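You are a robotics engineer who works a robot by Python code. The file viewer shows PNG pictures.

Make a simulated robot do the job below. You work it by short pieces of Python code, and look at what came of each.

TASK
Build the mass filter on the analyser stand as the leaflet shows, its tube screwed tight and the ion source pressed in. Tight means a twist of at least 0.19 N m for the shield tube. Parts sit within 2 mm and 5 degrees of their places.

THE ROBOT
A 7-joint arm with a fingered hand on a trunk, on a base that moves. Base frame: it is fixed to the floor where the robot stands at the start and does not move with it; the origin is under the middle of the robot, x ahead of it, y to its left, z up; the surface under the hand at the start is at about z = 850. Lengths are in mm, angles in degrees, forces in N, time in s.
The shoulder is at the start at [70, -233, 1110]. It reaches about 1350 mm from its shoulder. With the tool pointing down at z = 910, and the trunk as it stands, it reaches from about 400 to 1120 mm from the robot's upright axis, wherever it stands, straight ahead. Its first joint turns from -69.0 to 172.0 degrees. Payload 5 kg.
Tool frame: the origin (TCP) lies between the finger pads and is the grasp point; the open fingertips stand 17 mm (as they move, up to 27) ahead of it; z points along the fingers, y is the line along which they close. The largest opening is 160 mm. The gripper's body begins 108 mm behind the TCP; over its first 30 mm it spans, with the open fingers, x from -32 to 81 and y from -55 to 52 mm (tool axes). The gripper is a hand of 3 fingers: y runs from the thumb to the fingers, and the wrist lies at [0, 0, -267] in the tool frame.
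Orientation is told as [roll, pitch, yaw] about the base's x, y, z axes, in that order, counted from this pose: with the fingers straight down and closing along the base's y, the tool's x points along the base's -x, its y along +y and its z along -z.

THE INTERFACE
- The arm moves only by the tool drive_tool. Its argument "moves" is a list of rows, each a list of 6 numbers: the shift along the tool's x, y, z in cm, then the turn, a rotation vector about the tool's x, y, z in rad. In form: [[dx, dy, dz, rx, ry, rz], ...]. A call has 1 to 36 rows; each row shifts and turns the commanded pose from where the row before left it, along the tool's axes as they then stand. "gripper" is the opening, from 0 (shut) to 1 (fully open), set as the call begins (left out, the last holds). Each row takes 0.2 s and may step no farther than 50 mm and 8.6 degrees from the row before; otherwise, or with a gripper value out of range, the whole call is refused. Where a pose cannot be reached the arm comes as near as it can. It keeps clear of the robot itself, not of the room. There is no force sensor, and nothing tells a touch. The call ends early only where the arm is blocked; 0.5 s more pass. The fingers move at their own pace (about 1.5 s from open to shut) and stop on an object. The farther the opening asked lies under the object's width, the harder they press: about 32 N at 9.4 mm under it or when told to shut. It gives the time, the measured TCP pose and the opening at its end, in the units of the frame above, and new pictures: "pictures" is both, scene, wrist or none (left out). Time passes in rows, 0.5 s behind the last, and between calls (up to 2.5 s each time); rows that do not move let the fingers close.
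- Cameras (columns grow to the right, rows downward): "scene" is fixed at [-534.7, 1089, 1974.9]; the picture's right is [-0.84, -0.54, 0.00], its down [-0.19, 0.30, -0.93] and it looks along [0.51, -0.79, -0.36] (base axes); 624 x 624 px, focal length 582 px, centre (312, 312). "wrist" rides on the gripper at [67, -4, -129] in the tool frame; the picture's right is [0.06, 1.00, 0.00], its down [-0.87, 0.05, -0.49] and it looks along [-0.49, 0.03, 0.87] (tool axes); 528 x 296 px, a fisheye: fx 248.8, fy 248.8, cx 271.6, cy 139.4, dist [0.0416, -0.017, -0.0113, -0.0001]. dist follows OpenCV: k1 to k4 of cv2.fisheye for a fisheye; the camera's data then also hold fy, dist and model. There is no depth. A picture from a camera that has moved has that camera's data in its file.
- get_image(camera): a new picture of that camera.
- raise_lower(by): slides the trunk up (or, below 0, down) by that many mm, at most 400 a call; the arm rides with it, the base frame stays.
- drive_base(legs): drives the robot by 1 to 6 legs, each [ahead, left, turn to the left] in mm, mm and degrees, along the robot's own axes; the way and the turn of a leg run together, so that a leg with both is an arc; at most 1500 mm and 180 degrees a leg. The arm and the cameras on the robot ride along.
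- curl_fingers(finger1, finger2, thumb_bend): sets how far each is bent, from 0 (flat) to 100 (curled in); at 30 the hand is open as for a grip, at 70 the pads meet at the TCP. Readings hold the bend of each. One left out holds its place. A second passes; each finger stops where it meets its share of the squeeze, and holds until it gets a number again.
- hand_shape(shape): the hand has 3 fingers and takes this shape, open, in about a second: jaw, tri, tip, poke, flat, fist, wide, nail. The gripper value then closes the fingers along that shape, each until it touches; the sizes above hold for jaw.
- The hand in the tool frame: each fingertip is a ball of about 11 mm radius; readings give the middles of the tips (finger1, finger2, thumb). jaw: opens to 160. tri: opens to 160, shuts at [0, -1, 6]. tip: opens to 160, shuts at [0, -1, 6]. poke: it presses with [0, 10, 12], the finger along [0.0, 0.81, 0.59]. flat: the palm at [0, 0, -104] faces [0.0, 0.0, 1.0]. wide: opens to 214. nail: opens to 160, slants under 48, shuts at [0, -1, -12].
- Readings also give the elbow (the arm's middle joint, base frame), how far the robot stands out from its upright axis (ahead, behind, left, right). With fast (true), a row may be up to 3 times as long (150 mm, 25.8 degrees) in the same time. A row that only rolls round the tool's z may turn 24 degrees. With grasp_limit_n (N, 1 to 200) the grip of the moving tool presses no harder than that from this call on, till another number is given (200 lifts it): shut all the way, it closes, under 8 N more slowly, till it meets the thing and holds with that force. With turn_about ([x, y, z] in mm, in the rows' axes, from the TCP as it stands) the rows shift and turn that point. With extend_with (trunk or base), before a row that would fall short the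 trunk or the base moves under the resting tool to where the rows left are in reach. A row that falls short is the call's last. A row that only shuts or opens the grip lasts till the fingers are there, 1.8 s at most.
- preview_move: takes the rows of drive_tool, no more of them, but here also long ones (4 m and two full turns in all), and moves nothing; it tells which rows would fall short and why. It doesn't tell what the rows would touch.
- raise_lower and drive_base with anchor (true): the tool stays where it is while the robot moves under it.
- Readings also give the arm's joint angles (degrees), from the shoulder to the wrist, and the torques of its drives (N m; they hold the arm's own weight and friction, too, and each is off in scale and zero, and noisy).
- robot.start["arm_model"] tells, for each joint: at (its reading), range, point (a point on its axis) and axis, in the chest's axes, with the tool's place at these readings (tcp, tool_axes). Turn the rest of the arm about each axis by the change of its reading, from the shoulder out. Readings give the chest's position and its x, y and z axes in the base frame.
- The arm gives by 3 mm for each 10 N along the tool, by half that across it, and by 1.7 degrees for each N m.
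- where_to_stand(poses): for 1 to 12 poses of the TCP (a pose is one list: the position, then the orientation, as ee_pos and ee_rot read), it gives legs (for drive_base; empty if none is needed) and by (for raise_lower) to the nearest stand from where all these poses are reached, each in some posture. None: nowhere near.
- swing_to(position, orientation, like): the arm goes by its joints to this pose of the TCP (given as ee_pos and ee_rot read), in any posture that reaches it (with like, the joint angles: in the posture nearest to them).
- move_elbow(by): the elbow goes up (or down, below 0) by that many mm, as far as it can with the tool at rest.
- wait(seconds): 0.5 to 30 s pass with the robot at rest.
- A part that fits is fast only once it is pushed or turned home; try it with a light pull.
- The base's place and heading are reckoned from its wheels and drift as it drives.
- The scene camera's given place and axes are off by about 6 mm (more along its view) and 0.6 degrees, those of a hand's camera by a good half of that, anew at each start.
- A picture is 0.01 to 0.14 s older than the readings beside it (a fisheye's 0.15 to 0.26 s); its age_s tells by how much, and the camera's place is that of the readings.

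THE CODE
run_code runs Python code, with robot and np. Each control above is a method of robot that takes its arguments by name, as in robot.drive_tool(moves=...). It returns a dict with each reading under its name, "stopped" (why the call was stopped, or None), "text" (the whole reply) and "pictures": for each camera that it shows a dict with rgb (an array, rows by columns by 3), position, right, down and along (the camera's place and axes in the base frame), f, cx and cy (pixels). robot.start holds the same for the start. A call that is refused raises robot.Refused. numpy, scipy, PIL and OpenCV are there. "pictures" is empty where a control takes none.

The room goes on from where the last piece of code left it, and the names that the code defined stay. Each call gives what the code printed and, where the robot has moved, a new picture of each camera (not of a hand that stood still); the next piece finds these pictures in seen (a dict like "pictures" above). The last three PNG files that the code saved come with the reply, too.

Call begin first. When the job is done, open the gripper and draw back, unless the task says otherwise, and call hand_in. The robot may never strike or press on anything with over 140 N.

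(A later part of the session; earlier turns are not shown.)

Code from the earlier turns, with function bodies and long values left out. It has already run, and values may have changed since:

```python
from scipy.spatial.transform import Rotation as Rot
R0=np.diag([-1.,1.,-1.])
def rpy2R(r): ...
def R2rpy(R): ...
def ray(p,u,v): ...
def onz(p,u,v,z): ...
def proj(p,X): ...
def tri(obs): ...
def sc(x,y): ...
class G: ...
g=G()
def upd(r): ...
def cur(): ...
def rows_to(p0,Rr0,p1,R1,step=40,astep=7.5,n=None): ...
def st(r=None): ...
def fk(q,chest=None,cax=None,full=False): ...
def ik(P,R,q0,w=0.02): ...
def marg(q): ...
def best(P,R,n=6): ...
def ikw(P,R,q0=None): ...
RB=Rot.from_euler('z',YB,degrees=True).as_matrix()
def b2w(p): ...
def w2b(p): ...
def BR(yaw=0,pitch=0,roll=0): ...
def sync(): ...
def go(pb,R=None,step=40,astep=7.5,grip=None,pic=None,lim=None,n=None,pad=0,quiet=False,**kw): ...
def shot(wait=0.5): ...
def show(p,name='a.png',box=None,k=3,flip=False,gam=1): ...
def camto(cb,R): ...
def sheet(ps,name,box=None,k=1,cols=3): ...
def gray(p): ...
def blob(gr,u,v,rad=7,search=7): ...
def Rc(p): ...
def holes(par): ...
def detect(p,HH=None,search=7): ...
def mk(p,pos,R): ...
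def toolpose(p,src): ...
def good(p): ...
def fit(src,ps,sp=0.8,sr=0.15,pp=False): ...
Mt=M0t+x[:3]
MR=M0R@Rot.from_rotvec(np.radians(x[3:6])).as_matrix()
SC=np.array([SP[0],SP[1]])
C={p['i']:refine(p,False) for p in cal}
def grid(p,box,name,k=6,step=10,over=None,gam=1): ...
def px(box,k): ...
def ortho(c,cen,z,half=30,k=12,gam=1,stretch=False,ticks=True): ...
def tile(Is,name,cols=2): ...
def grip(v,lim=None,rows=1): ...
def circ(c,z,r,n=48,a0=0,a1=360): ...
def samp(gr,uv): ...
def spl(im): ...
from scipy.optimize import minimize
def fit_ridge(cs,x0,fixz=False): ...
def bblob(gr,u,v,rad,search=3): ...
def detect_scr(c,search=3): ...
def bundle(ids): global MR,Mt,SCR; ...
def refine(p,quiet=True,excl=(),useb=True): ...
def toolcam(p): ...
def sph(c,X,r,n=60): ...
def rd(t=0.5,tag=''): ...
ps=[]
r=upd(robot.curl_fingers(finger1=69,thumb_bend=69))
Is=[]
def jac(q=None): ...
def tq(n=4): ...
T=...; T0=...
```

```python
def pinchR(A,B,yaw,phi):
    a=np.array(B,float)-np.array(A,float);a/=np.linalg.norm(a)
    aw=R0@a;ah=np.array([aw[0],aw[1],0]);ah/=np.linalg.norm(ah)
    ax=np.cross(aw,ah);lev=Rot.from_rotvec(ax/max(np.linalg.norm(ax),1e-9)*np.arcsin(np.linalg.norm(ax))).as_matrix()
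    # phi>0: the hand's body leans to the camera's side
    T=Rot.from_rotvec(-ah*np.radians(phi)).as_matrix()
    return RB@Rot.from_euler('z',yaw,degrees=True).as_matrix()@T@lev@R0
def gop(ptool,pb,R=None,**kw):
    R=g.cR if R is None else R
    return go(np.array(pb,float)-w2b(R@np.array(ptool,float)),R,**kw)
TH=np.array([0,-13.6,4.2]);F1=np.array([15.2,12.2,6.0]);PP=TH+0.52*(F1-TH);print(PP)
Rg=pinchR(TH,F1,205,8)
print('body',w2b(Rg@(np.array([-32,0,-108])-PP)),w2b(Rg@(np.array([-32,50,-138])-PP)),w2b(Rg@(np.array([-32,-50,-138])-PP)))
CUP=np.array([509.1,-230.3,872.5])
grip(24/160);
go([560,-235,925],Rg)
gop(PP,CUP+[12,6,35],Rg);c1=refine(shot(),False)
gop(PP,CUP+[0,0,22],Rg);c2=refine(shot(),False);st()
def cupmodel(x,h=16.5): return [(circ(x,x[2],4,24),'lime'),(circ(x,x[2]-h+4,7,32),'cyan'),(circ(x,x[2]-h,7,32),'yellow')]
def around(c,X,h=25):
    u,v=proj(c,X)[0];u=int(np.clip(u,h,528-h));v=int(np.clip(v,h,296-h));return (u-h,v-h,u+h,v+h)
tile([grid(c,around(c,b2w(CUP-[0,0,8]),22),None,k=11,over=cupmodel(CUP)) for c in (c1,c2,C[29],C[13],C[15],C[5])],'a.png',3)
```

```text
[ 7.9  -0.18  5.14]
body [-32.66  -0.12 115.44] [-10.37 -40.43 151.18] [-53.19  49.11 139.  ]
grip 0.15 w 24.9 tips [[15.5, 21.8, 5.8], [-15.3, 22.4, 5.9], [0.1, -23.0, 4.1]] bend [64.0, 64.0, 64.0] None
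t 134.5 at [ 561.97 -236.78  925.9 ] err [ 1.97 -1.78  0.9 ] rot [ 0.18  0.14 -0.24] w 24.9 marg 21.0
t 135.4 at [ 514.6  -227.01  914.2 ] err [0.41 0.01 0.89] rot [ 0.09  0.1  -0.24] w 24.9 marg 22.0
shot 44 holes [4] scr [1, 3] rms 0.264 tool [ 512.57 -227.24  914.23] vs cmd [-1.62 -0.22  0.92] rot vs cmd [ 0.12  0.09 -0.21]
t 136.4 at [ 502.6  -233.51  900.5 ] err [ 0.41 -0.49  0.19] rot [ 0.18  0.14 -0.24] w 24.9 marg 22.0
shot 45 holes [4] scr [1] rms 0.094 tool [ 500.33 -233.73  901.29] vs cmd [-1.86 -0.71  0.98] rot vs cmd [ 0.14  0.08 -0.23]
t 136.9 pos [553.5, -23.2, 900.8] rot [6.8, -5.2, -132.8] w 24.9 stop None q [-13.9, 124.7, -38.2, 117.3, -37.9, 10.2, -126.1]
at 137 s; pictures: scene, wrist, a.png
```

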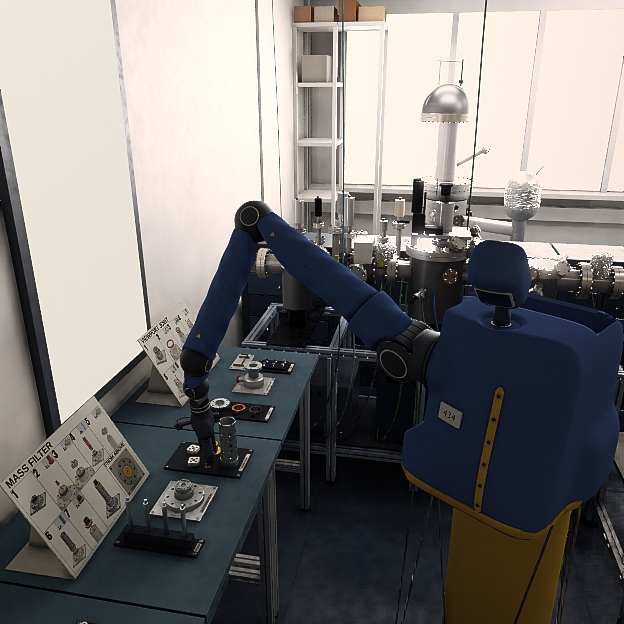

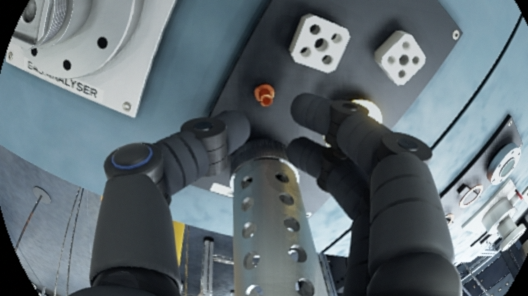

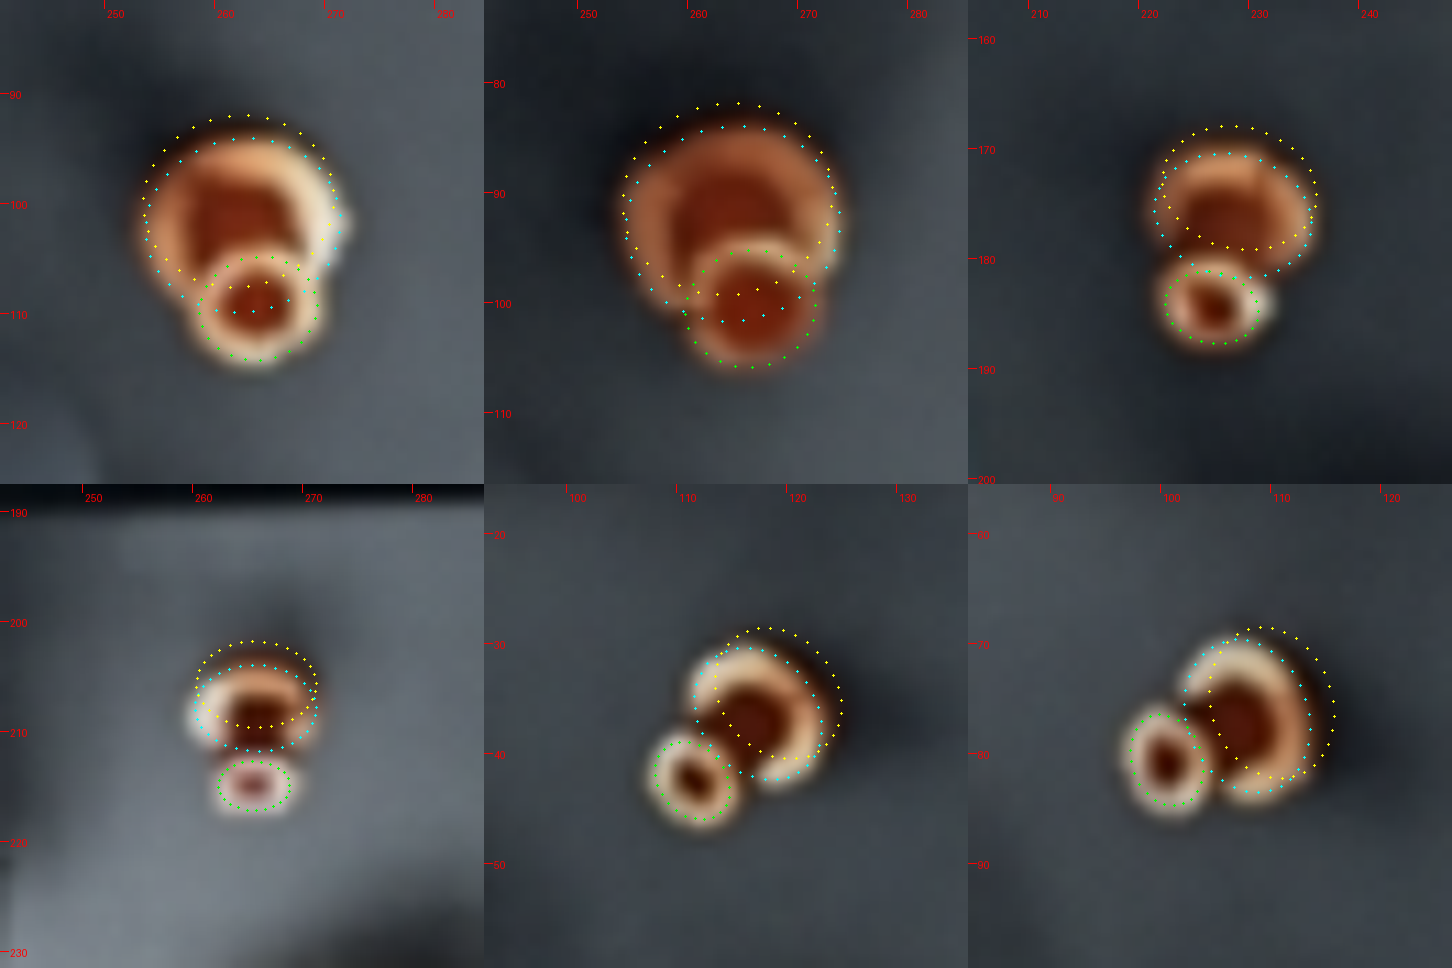

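```python
def tpt(c,pt): return w2b(c['TP']+c['TR']@np.array(pt,float))
def nudge(db,dR=None,about=None,**kw):
    R=g.cR if dR is None else RB@Rot.from_rotvec(np.radians(dR)).as_matrix()@RB.T@g.cR
    pt=np.zeros(3) if about is None else np.array(about,float)
    kw.setdefault('quiet',True)
    return gop(pt,w2b(g.cp+g.cR@pt)+np.array(db,float),R,**kw)
def look(**kw): return refine(shot(),**kw)
def tipsov(c,tips=None):
    tips=tips or g.last['fingertips']
    return [(sph(c,c['TP']+c['TR']@np.array(t),r),'magenta') for t,r in zip(tips,(10.3,10.3,11.5))]
grip(12/160);rd(1)
c=look();e=CUP+[0,0,12]-tpt(c,PP);print(e);nudge(e)
c=look(quiet=False);e=CUP+[0,0,3]-tpt(c,PP);print(e);nudge(e)
c=look(quiet=False);T0=tq(3).mean(0);print(tpt(c,PP))
grid(c,around(c,b2w(CUP-[0,0,4]),45),'a.png',k=11,over=cupmodel(CUP)+tipsov(c),gam=0.7)
```

```text
grip 0.075 w 12.5 tips [[14.2, 13.8, 4.7], [-15.3, 14.1, 4.8], [-0.6, -14.7, 3.1]] bend [69.0, 69.0, 67.0] None
 w 11.6 tips [[15.1, 16.0, 6.8], [-14.8, 16.8, 6.0], [-0.3, -18.5, 5.5]] bend [67.0, 67.0, 67.0]
code14:17: RuntimeWarning: divide by zero encountered in divide
  w=np.clip(((bg-sub)/(bg-mn)-0.25)/0.5,0,1)*(rr<=rad)
code14:17: RuntimeWarning: invalid value encountered in divide
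  w=np.clip(((bg-sub)/(bg-mn)-0.25)/0.5,0,1)*(rr<=rad)
Traceback (most recent call last):
  File "code29", line 8, in look
    def look(**kw): return refine(shot(),**kw)
                           ~~~~~~^^^^^^^^^^^^^
  File "code24", line 28, in refine
    det={k:v for k,v in detect(c,search=4).items() if k not in excl and 30<v[3]<52}
                        ~~~~~~^^^^^^^^^^^^
  File "code15", line 12, in detect
    b=blob(gr,u,v,rad,search)
  File "code14", line 20, in blob
    ui,vi=int(round(cu)),int(round(cv))
              ~~~~~^^^^
ValueError: cannot convert float NaN to integer
at 140 s; pictures: scene, wrist
```

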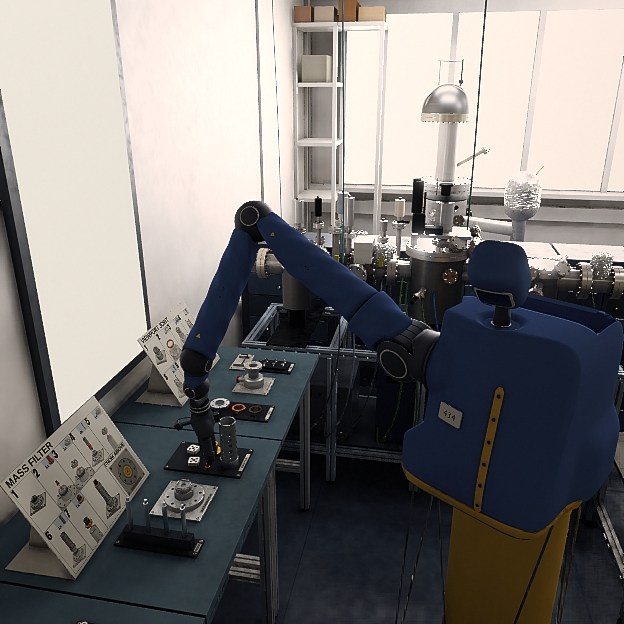

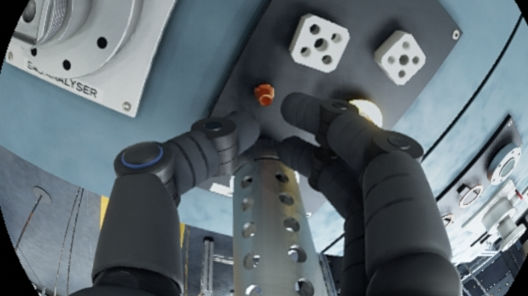

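```python
_blob=blob
def blob(*a,**k):
    try:
        with np.errstate(all='ignore'): return _blob(*a,**k)
    except (ValueError,IndexError): return None
c=look();e=CUP+[0,0,12]-tpt(c,PP);print(e);nudge(e)
c=look(quiet=False);e=CUP+[0,0,3]-tpt(c,PP);print(e);nudge(e)
c=look(quiet=False);T0=tq(3).mean(0);print(tpt(c,PP))
grid(c,around(c,b2w(CUP-[0,0,4]),45),'a.png',k=11,over=cupmodel(CUP)+tipsov(c),gam=0.7)
```

```text
[  1.92   0.99 -10.83]
shot 48 holes [4] scr [1] rms 0.06 tool [ 502.38 -232.68  890.02] vs cmd [-1.73 -0.66  0.54] rot vs cmd [ 0.1   0.18 -0.23]
[-0.18 -0.32 -8.69]
shot 49 holes [] scr [1] rms 0.058 tool [ 501.86 -232.62  881.43] vs cmd [-2.07 -0.28  0.64] rot vs cmd [ 0.14  0.08 -0.23]
[ 508.78 -229.92  875.62]
at 144 s; pictures: scene, wrist, a.png
```

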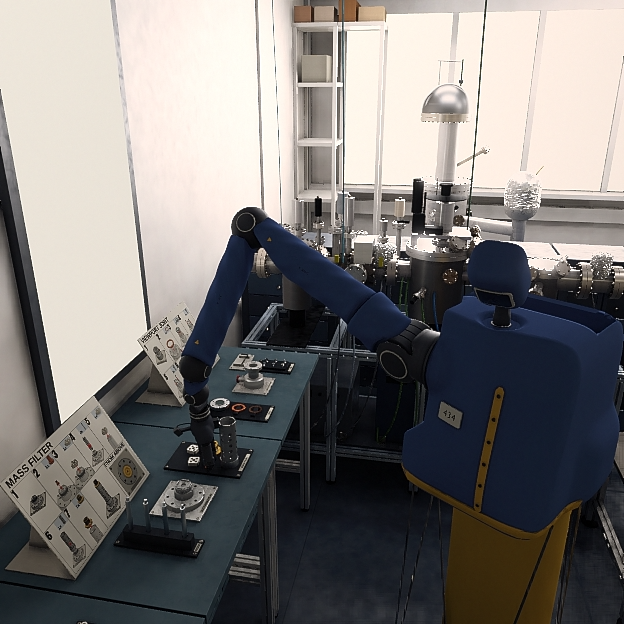

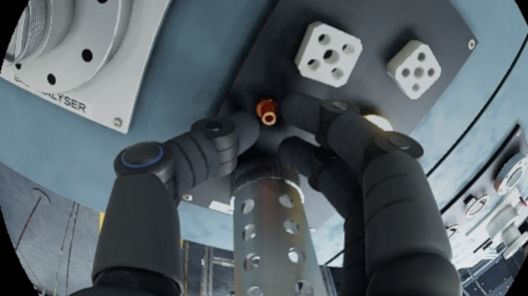

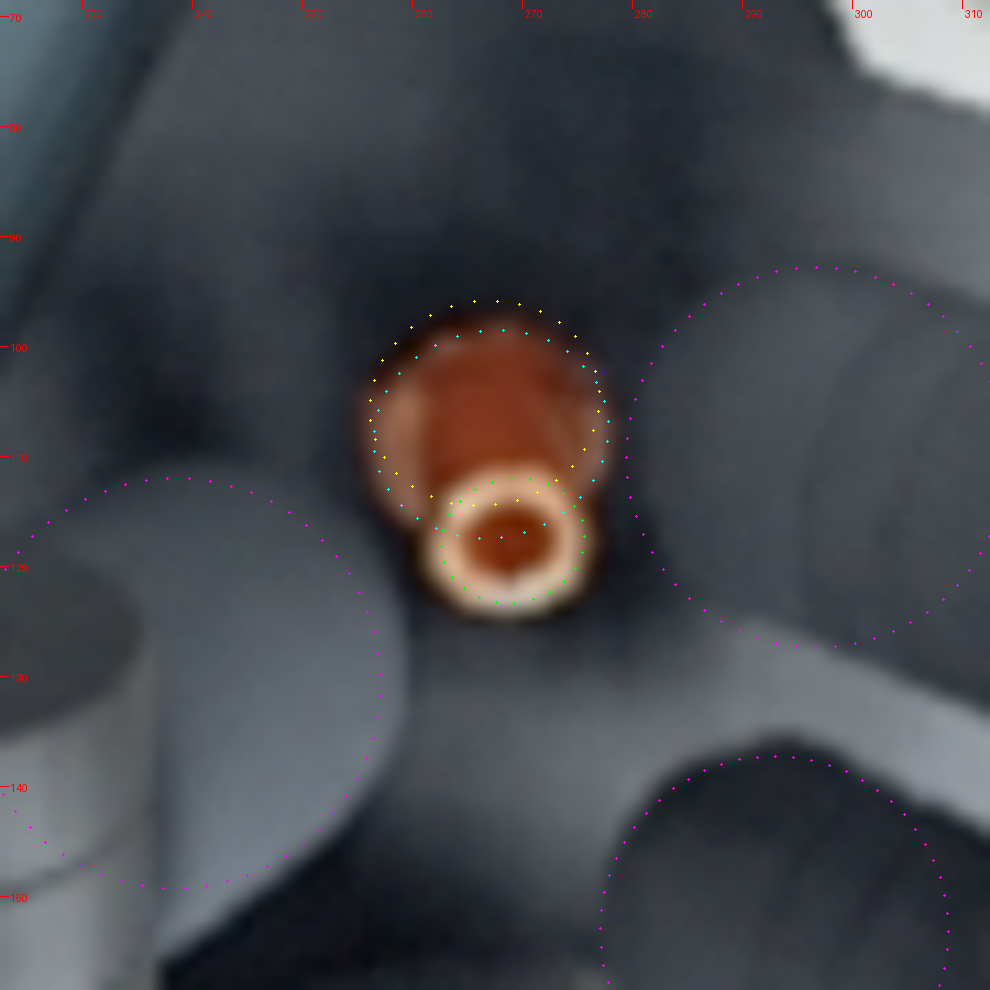

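```python
def force(T0,n=3):
    T=tq(n).mean(0);return w2b(np.linalg.lstsq(jac()[:3,:4].T,(T-T0)[:4],rcond=None)[0])
nudge(w2b(g.cR@[0,0.5,0])*[1,1,0]+[0,0,-2]);print(force(T0),g.last['ee_pos'])
nudge([0,0,-1.7]);print(force(T0),g.last['ee_pos'])
c=look(quiet=False);print(tpt(c,PP));c_pre=c
grid(c,around(c,b2w(CUP-[0,0,4]),45),'a.png',k=11,over=cupmodel(CUP)+tipsov(c),gam=0.7)
```

```text
[-0.04 -0.24  0.04] [555.0, -22.6, 878.5]
[ 1.1  -0.64 -3.22] [555.1, -22.4, 878.4]
shot 50 holes [] scr [1] rms 0.057 tool [ 502.39 -233.8   878.61] vs cmd [-1.75 -1.01  1.53] rot vs cmd [ 0.17  0.13 -0.16]
[ 509.3  -231.08  872.79]
at 149 s; pictures: scene, wrist, a.png
```

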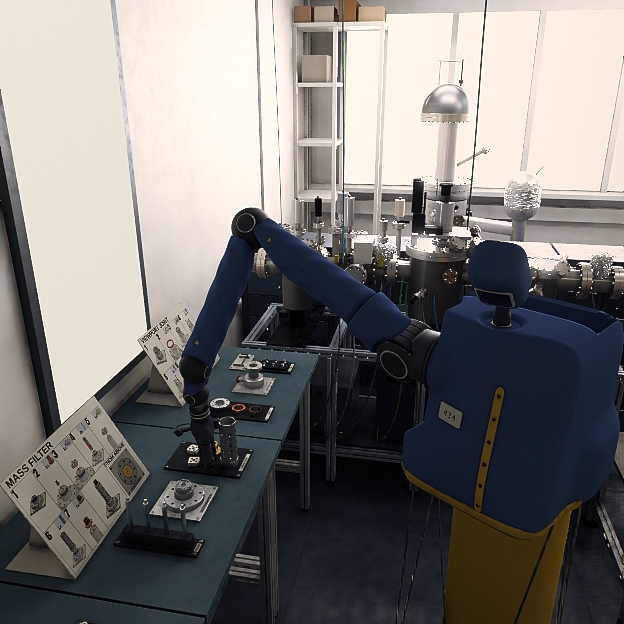

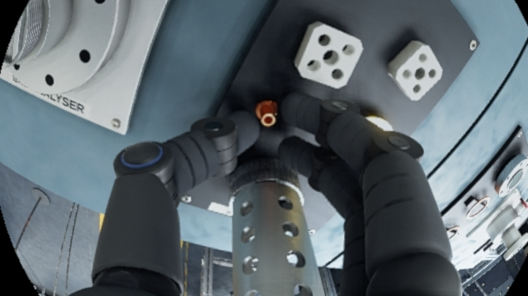

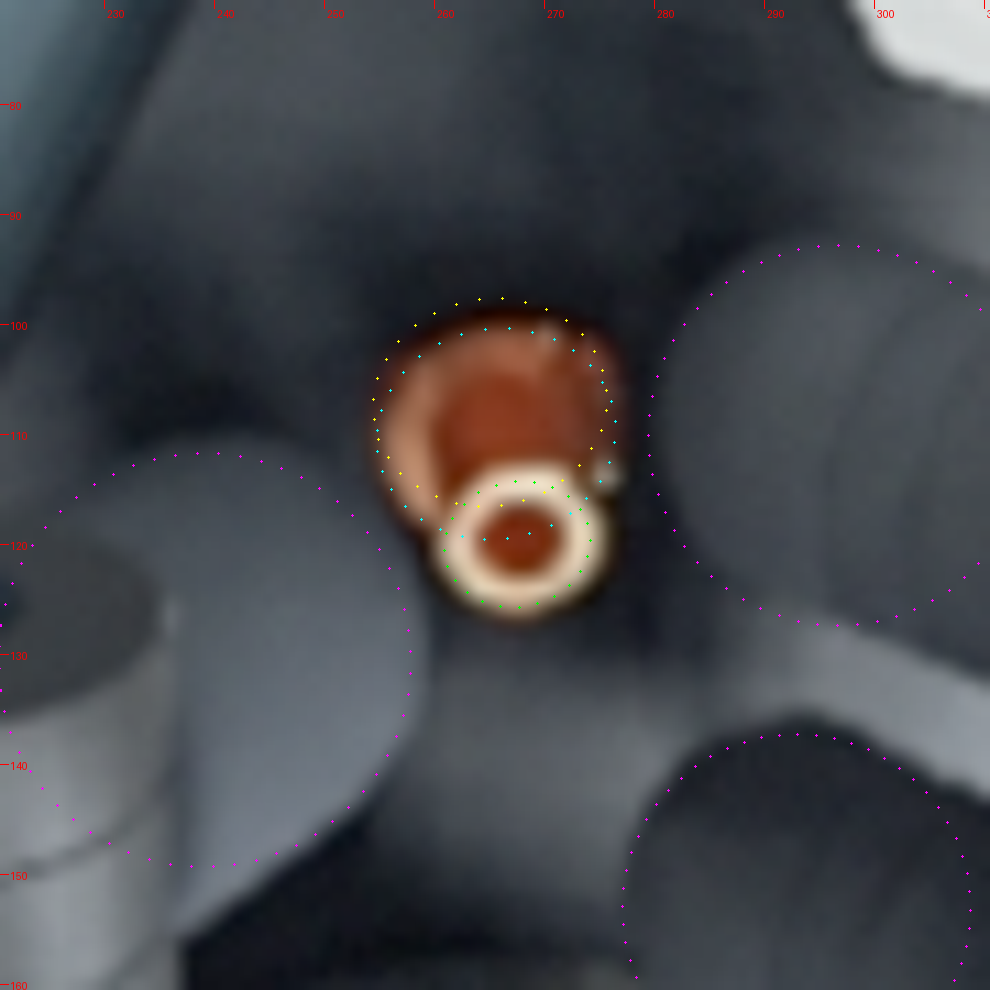

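```python
nudge([0,0,0.8])
grip(0,lim=5);rd(1.0);rd(0.5)
c=look(quiet=False);print(force(T0))
grid(c,around(c,b2w(CUP-[0,0,4]),45),'a.png',k=11,over=cupmodel(CUP)+tipsov(c),gam=0.7)
```

```text
grip 0 w 0.1 tips [[14.9, 10.9, 5.8], [-15.0, 5.9, 5.5], [0.1, -10.7, 3.9]] bend [70.0, 72.0, 70.0] None
 w 0.0 tips [[14.9, 10.9, 5.8], [-15.0, 5.9, 5.5], [0.1, -10.7, 3.9]] bend [70.0, 72.0, 70.0]
 w 0.0 tips [[14.9, 10.9, 5.8], [-15.0, 5.9, 5.5], [0.1, -10.7, 3.9]] bend [70.0, 72.0, 70.0]
shot 51 holes [] scr [1] rms 0.075 tool [ 501.96 -234.05  878.11] vs cmd [-2.18 -1.26  0.23] rot vs cmd [ 0.12  0.12 -0.24]
[-0.24 -0.06  0.56]
at 154 s; pictures: scene, wrist, a.png
```

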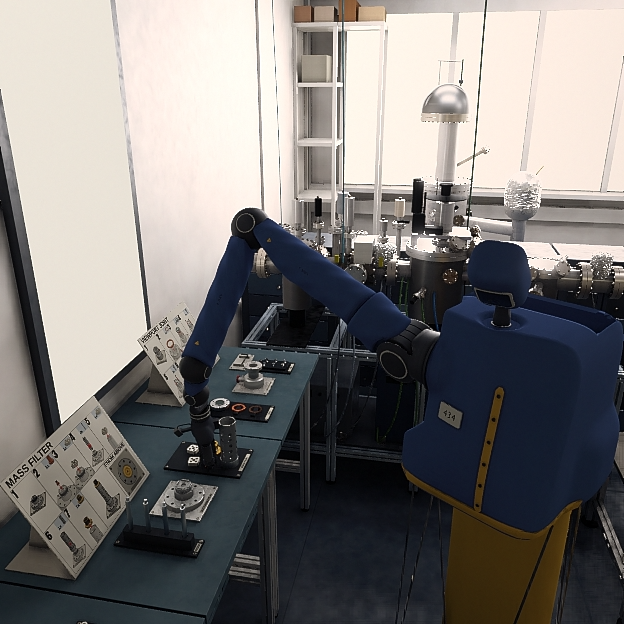

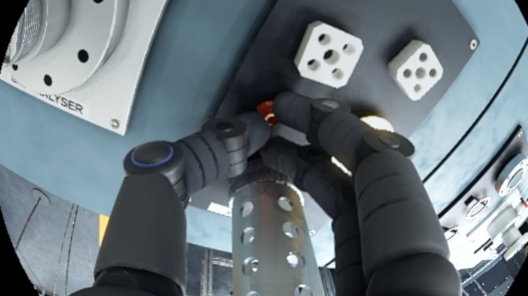

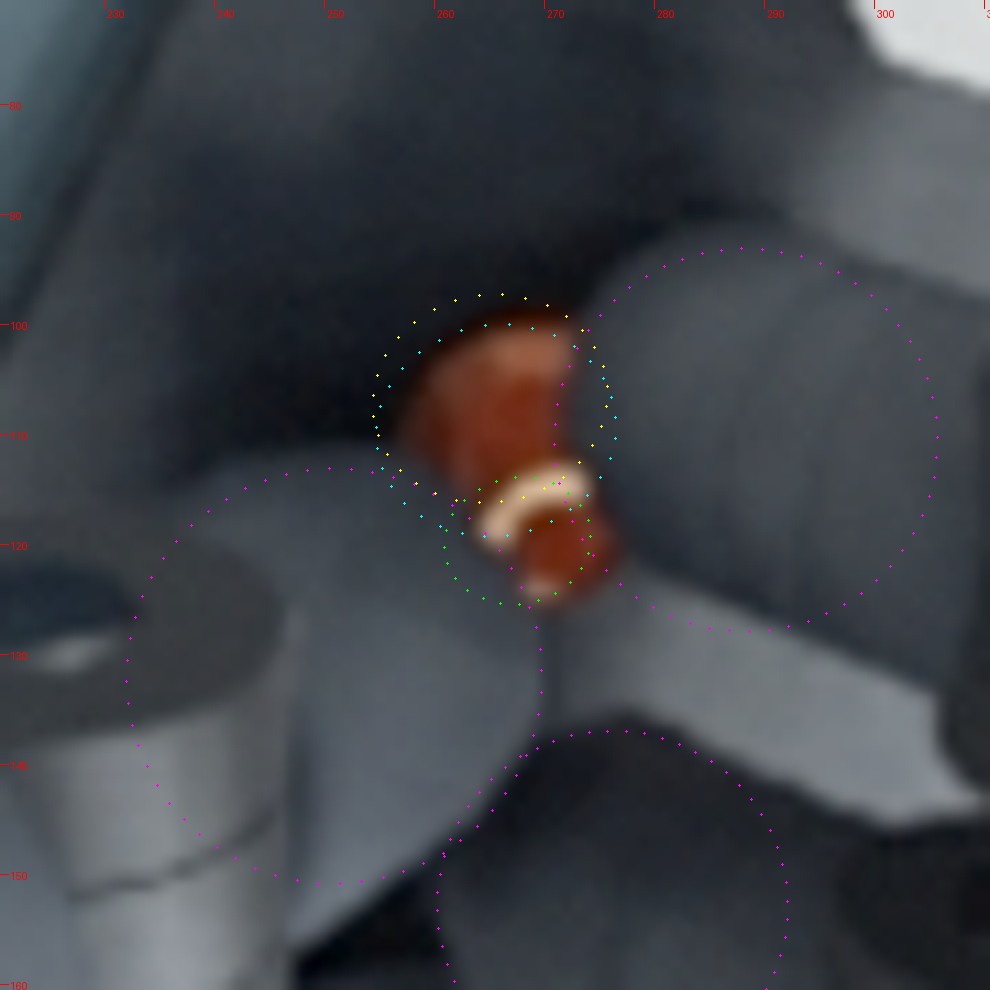

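```python
c_a=c
nudge([0,0,4],step=2);c=look(quiet=False);rd(2);c_b=look()
tile([grid(cc,(240,85,300,145),None,k=10,gam=0.7) for cc in (c_a,c,c_b)],'a.png',3)
```

```text
shot 52 holes [] scr [1] rms 0.091 tool [ 501.52 -233.16  882.71] vs cmd [-2.62 -0.36  0.83] rot vs cmd [ 0.04  0.23 -0.22]
 w 0.0 tips [[14.9, 10.9, 5.8], [-15.0, 5.9, 5.5], [-0.4, -10.4, 5.3]] bend [70.0, 72.0, 70.0]
at 158 s; pictures: scene, wrist, a.png
```

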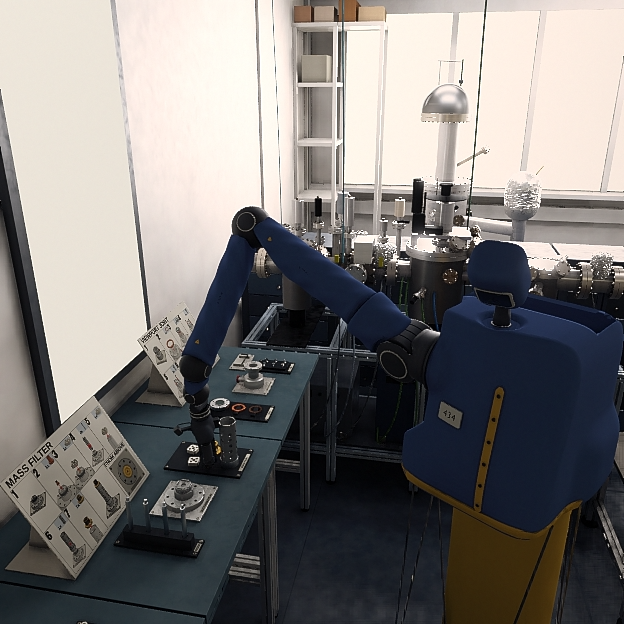

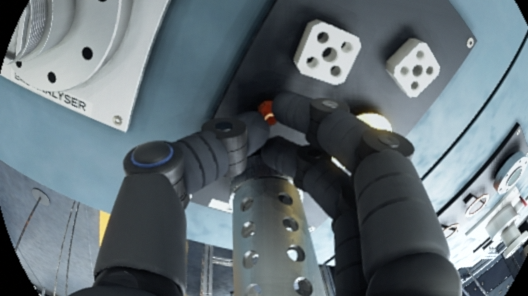

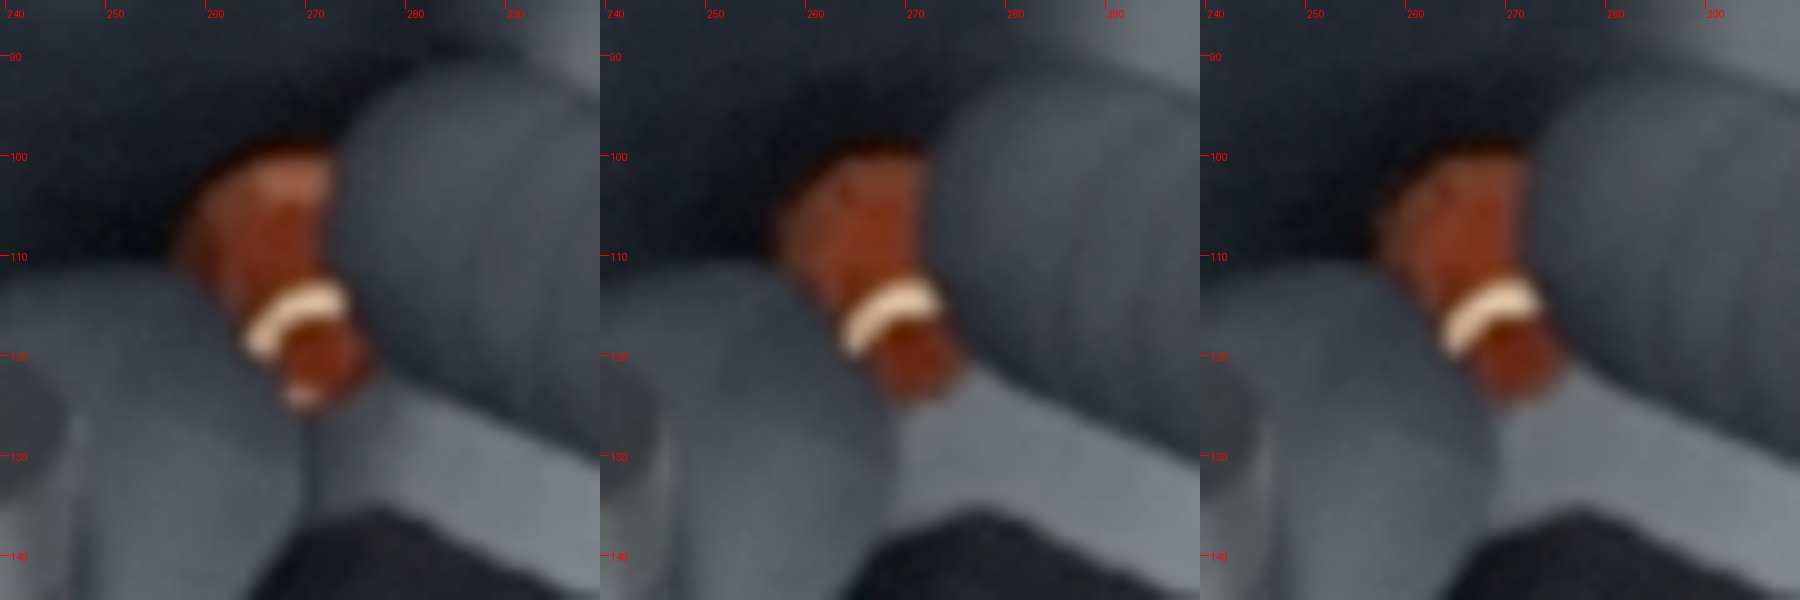

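```python
nudge([6,3,45],step=8)
def w2t(c,Xb): return c['TR'].T@(b2w(Xb)-c['TP'])
def tcirc(c,cen,axis,r,n=40):
    a=np.array(axis,float);a/=np.linalg.norm(a);e1=np.cross(a,[0,1,0]);e1/=np.linalg.norm(e1);e2=np.cross(a,e1);t=np.linspace(0,2*np.pi,n,endpoint=False)
    X=np.array(cen)+r*(np.outer(np.cos(t),e1)+np.outer(np.sin(t),e2));return X@c['TR'].T+c['TP']
top=w2b(onz(c_a,269.7,119.0,872.5));fl=w2b(onz(c_a,267.6,109.3,860.5));print(top,fl)
cup_top=w2t(c_a,top);cup_fl=w2t(c_a,fl);print(cup_top,cup_fl)
def cupov(c):
    ax=cup_fl-cup_top;ax/=np.linalg.norm(ax)
    return [(tcirc(c,cup_top,ax,4,24),'lime'),(tcirc(c,cup_top,ax,2.5,16),'lime'),(tcirc(c,cup_fl,ax,7),'cyan'),(tcirc(c,cup_fl+4*ax,ax,7),'yellow')]
# move over the stand, same orientation
ax=cup_fl-cup_top;ax/=np.linalg.norm(ax);cup_bot=cup_fl+4*ax
gop(cup_bot,[525,-190,935],step=10)
gop(cup_bot,[SC[0],SC[1],935],step=15)
c=look(quiet=False);print(w2b(c['TR']@ax))
tile([grid(cc,(240,85,300,145),None,k=10,gam=0.7,over=cupov(cc)) for cc in (c_a,c_b,c)],'a.png',3)
```

```text
[ 510.11 -231.2   872.5 ] [ 510.2  -231.07  860.5 ]
[9.08 0.23 4.87] [10.3  -1.27 16.71]
t 160.6 at [ 516.55 -194.59  957.7 ] err [-0.14 -1.57  1.1 ] rot [-0.04  0.15 -0.23] w 0.0 marg 19.0
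t 162.7 at [515.25 -76.5  958.5 ] err [ 0.78 -0.9   1.9 ] rot [-0.08  0.24 -0.23] w 0.0 marg 17.0
shot 54 holes [0, 1, 2, 3, 6, 7] scr [0, 4] rms 0.107 tool [512.14 -76.28 956.74] vs cmd [-2.33 -0.68  0.14] rot vs cmd [ 0.04  0.17 -0.18]
[ 0.01  0.01 -1.  ]
at 163 s; pictures: scene, wrist, a.png
```

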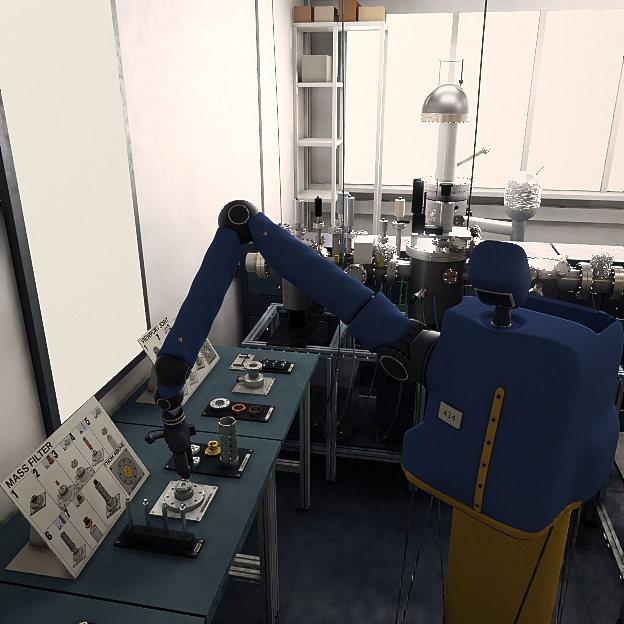

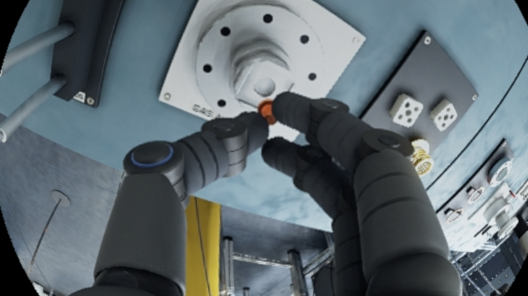

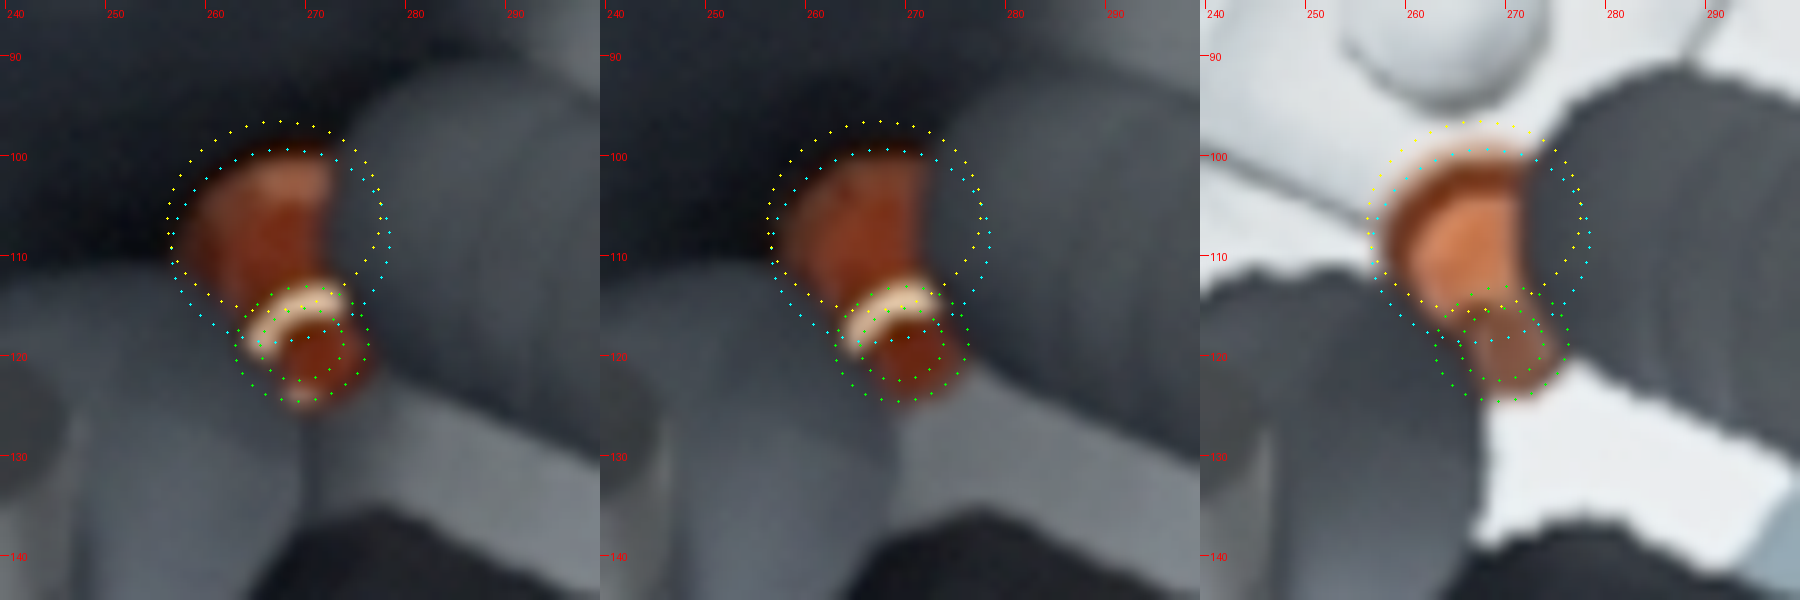

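```python
Rg2=RB@Rot.from_euler('z',-24,degrees=True).as_matrix()@RB.T@g.cR
gop(cup_bot,[SC[0]+2.2,SC[1]+.6,922],Rg2,astep=3,step=5)
c=look(quiet=False);print(tpt(c,cup_bot),SC)
def edgefit(cs,x0,sign=1,dr=0.6):
    Gs=[spl(gray(c)) for c in cs]
    def f(x): return -sum(np.abs(samp(G_,proj(c,circ(x[:2],x[2],x[3]+dr,72)))-samp(G_,proj(c,circ(x[:2],x[2],x[3]-dr,72)))).mean() for c,G_ in zip(cs,Gs))
    x0=np.array(x0,float);o=minimize(f,x0,method='Nelder-Mead',options=dict(initial_simplex=np.vstack([x0,x0+np.eye(4)*0.4]),xatol=.01,fatol=.001));return o.x,o.fun
print(edgefit([C[i] for i in (5,6,7,8,10,11,14,15,16,17,54)],[SC[0],SC[1],908,7.3]))
ov=[(circ(SC,908,7.5,32),'blue')]
tile([grid(cc,around(cc,b2w([*SC,908]),30),None,k=9,over=ov+(cupov(cc) if cc['i']>50 else []),gam=2) for cc in (c,C[54],C[29],C[15],C[14],C[5])],'a.png',3)
```

```text
t 165.2 at [516.56 -72.28 944.5 ] err [ 0.41 -0.92  0.9 ] rot [ 0.12  0.35 -0.04] w 0.0 marg 22.0
shot 55 holes [0, 1, 2, 6, 7] scr [] rms 0.059 tool [514.69 -71.41 944.85] vs cmd [-1.46 -0.06  1.25] rot vs cmd [0.04 0.36 0.03]
[523.37 -72.02 923.2 ] [522.77 -72.58]
(array([522.5 , -73.  , 908.56,   7.36]), np.float64(-427.65171312645896))
at 166 s; pictures: scene, wrist, a.png
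```

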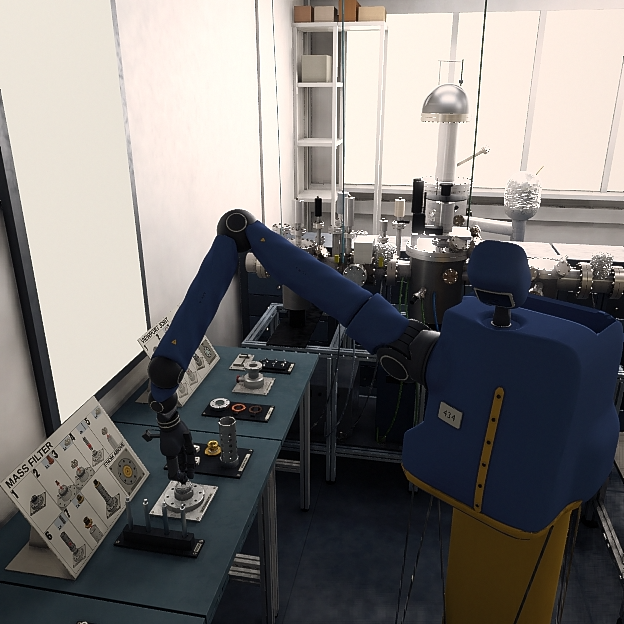

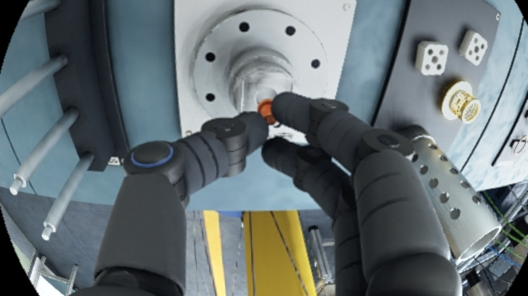

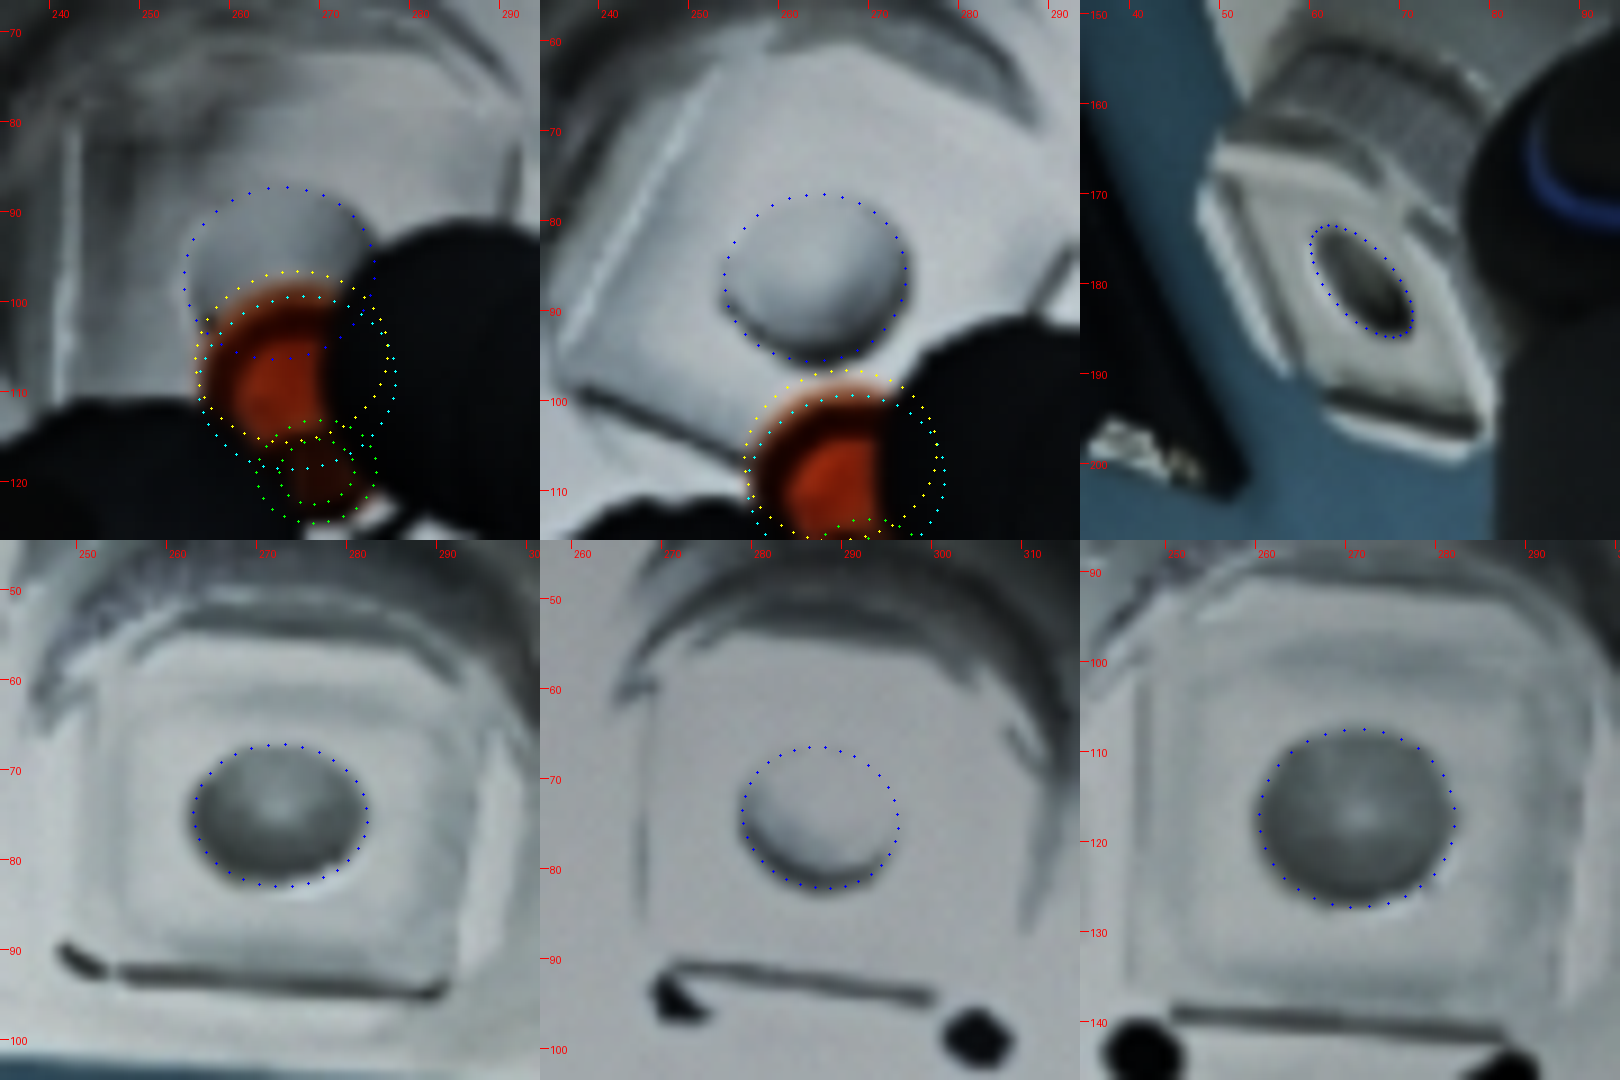

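```python
def servo(pt,tgt,tol=0.25,it=4,zt=0.6,v=True):
    for i in range(it):
        c=look();e=np.array(tgt,float)-tpt(c,pt)
        if v: print('  err',e,c['ks'])
        if np.hypot(*e[:2])<tol and abs(e[2])<zt: break
        nudge(e,step=5)
    return c
c=servo(cup_bot,[*SC,914]);T0=tq(4).mean(0)
for k in range(6):
    e=SC-tpt(c,cup_bot)[:2];nudge([e[0]*.6,e[1]*.6,-1]);F=force(T0,2);c=refine(shot(0));print(tpt(c,cup_bot),F,c['ks'])
    if F[2]<-2.2 or tpt(c,cup_bot)[2]<909.3: break
grid(c,around(c,b2w([*SC,912]),35),'a.png',k=14,over=[(circ(SC,908.5,7.6,32),'blue')]+cupov(c),gam=1.3)
```

```text
err [-0.69 -0.43 -9.13] [0, 1, 2, 6, 7]
  err [ 0.42 -0.05  0.45] [0, 1, 2, 6]
  err [-0.21 -0.11  0.36] [0, 1, 2, 6]
[522.99 -72.47 913.65] [ 0.19 -0.05 -0.4 ] [0, 1, 2, 6]
[522.7  -71.66 911.89] [-0.69 -0.16  0.38] [0, 1, 2, 6, 7]
[522.54 -72.62 911.77] [-0.97 -0.81 -1.26] [0, 1, 2, 6, 7]
[523.5  -72.51 910.73] [-3.23 -0.6  -0.47] [0, 1, 2, 6, 7]
[523.56 -72.19 910.5 ] [-2.16  0.08 -4.59] [0, 1, 2, 6, 7]
at 178 s; pictures: scene, wrist, a.png
```

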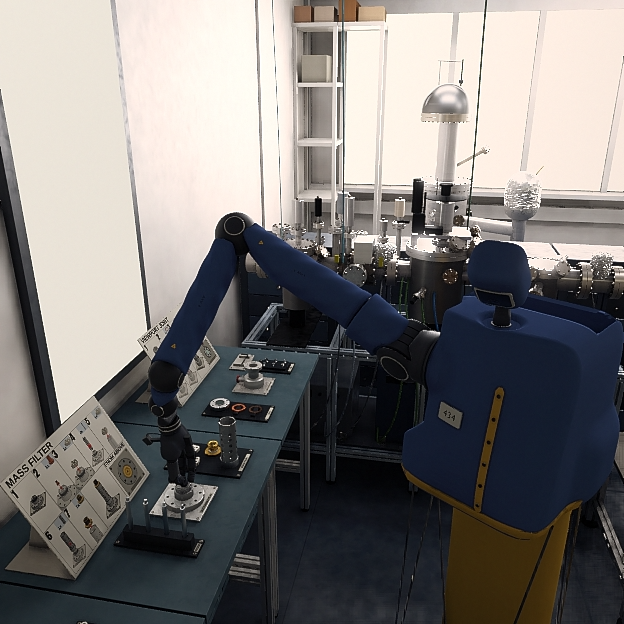

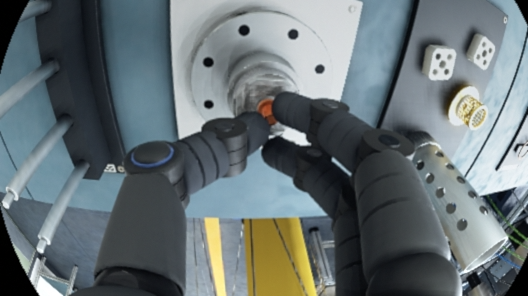

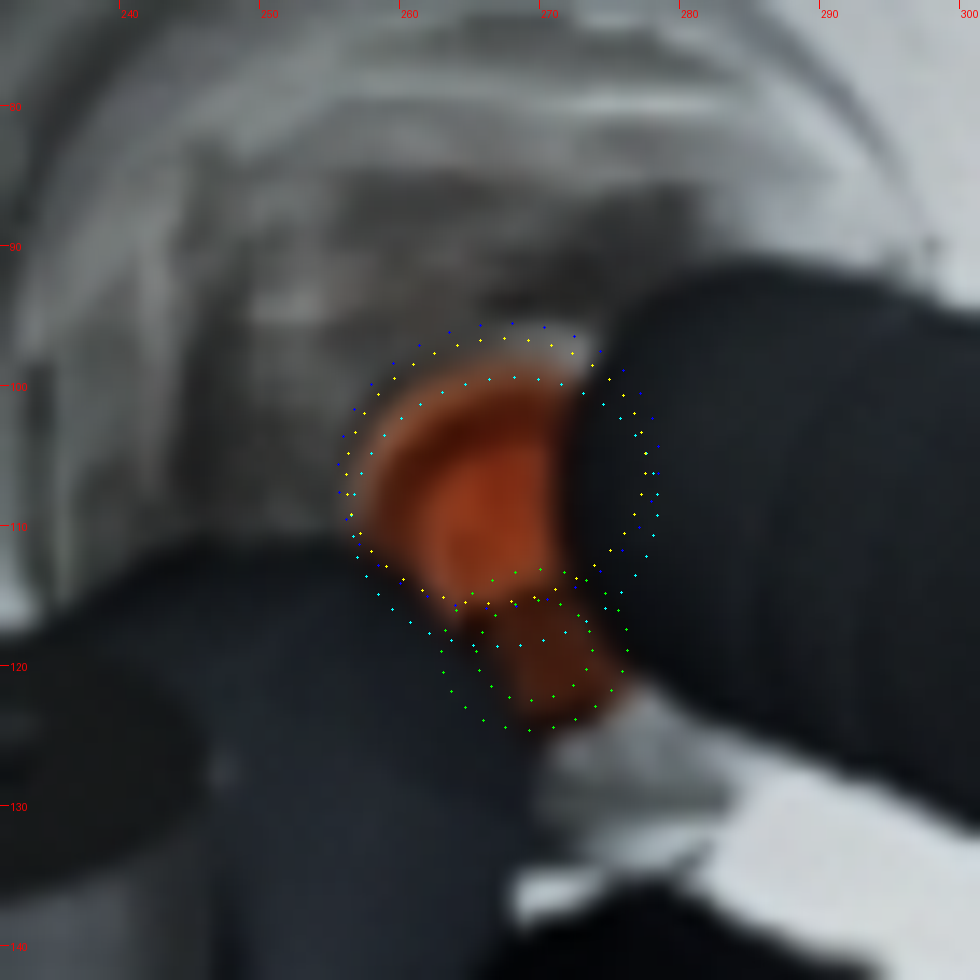

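```python
nudge([0,0,4]);nudge([0,0,0],[0,0,-10],cup_bot,astep=3)
c=servo(cup_bot,[*SC,912.5]);T0=tq(4).mean(0)
for k in range(6):
    e=SC-tpt(c,cup_bot)[:2];nudge([e[0]*.5,e[1]*.5,-0.9]);F=force(T0,2);c=refine(shot(0));print(tpt(c,cup_bot),F,c['ks'])
    if F[2]<-2.0 or tpt(c,cup_bot)[2]<908.6: break
grid(c,around(c,b2w([*SC,912]),35),'a.png',k=14,over=[(circ(SC,908.5,7.6,32),'blue')]+cupov(c),gam=1.0)
```

```text
err [-0.17  0.32 -0.76] [0, 1, 2, 6, 7]
  err [ 0.31 -0.39 -0.04] [0, 1, 2, 6, 7]
  err [-0.31  0.48 -0.1 ] [0, 1, 2, 6, 7]
  err [0.58 0.16 0.06] [0, 1, 2, 6, 7]
[523.02 -71.62 911.8 ] [ 0.72  1.25 -2.04] [0, 1, 2, 6, 7]
at 187 s; pictures: scene, wrist, a.png
```

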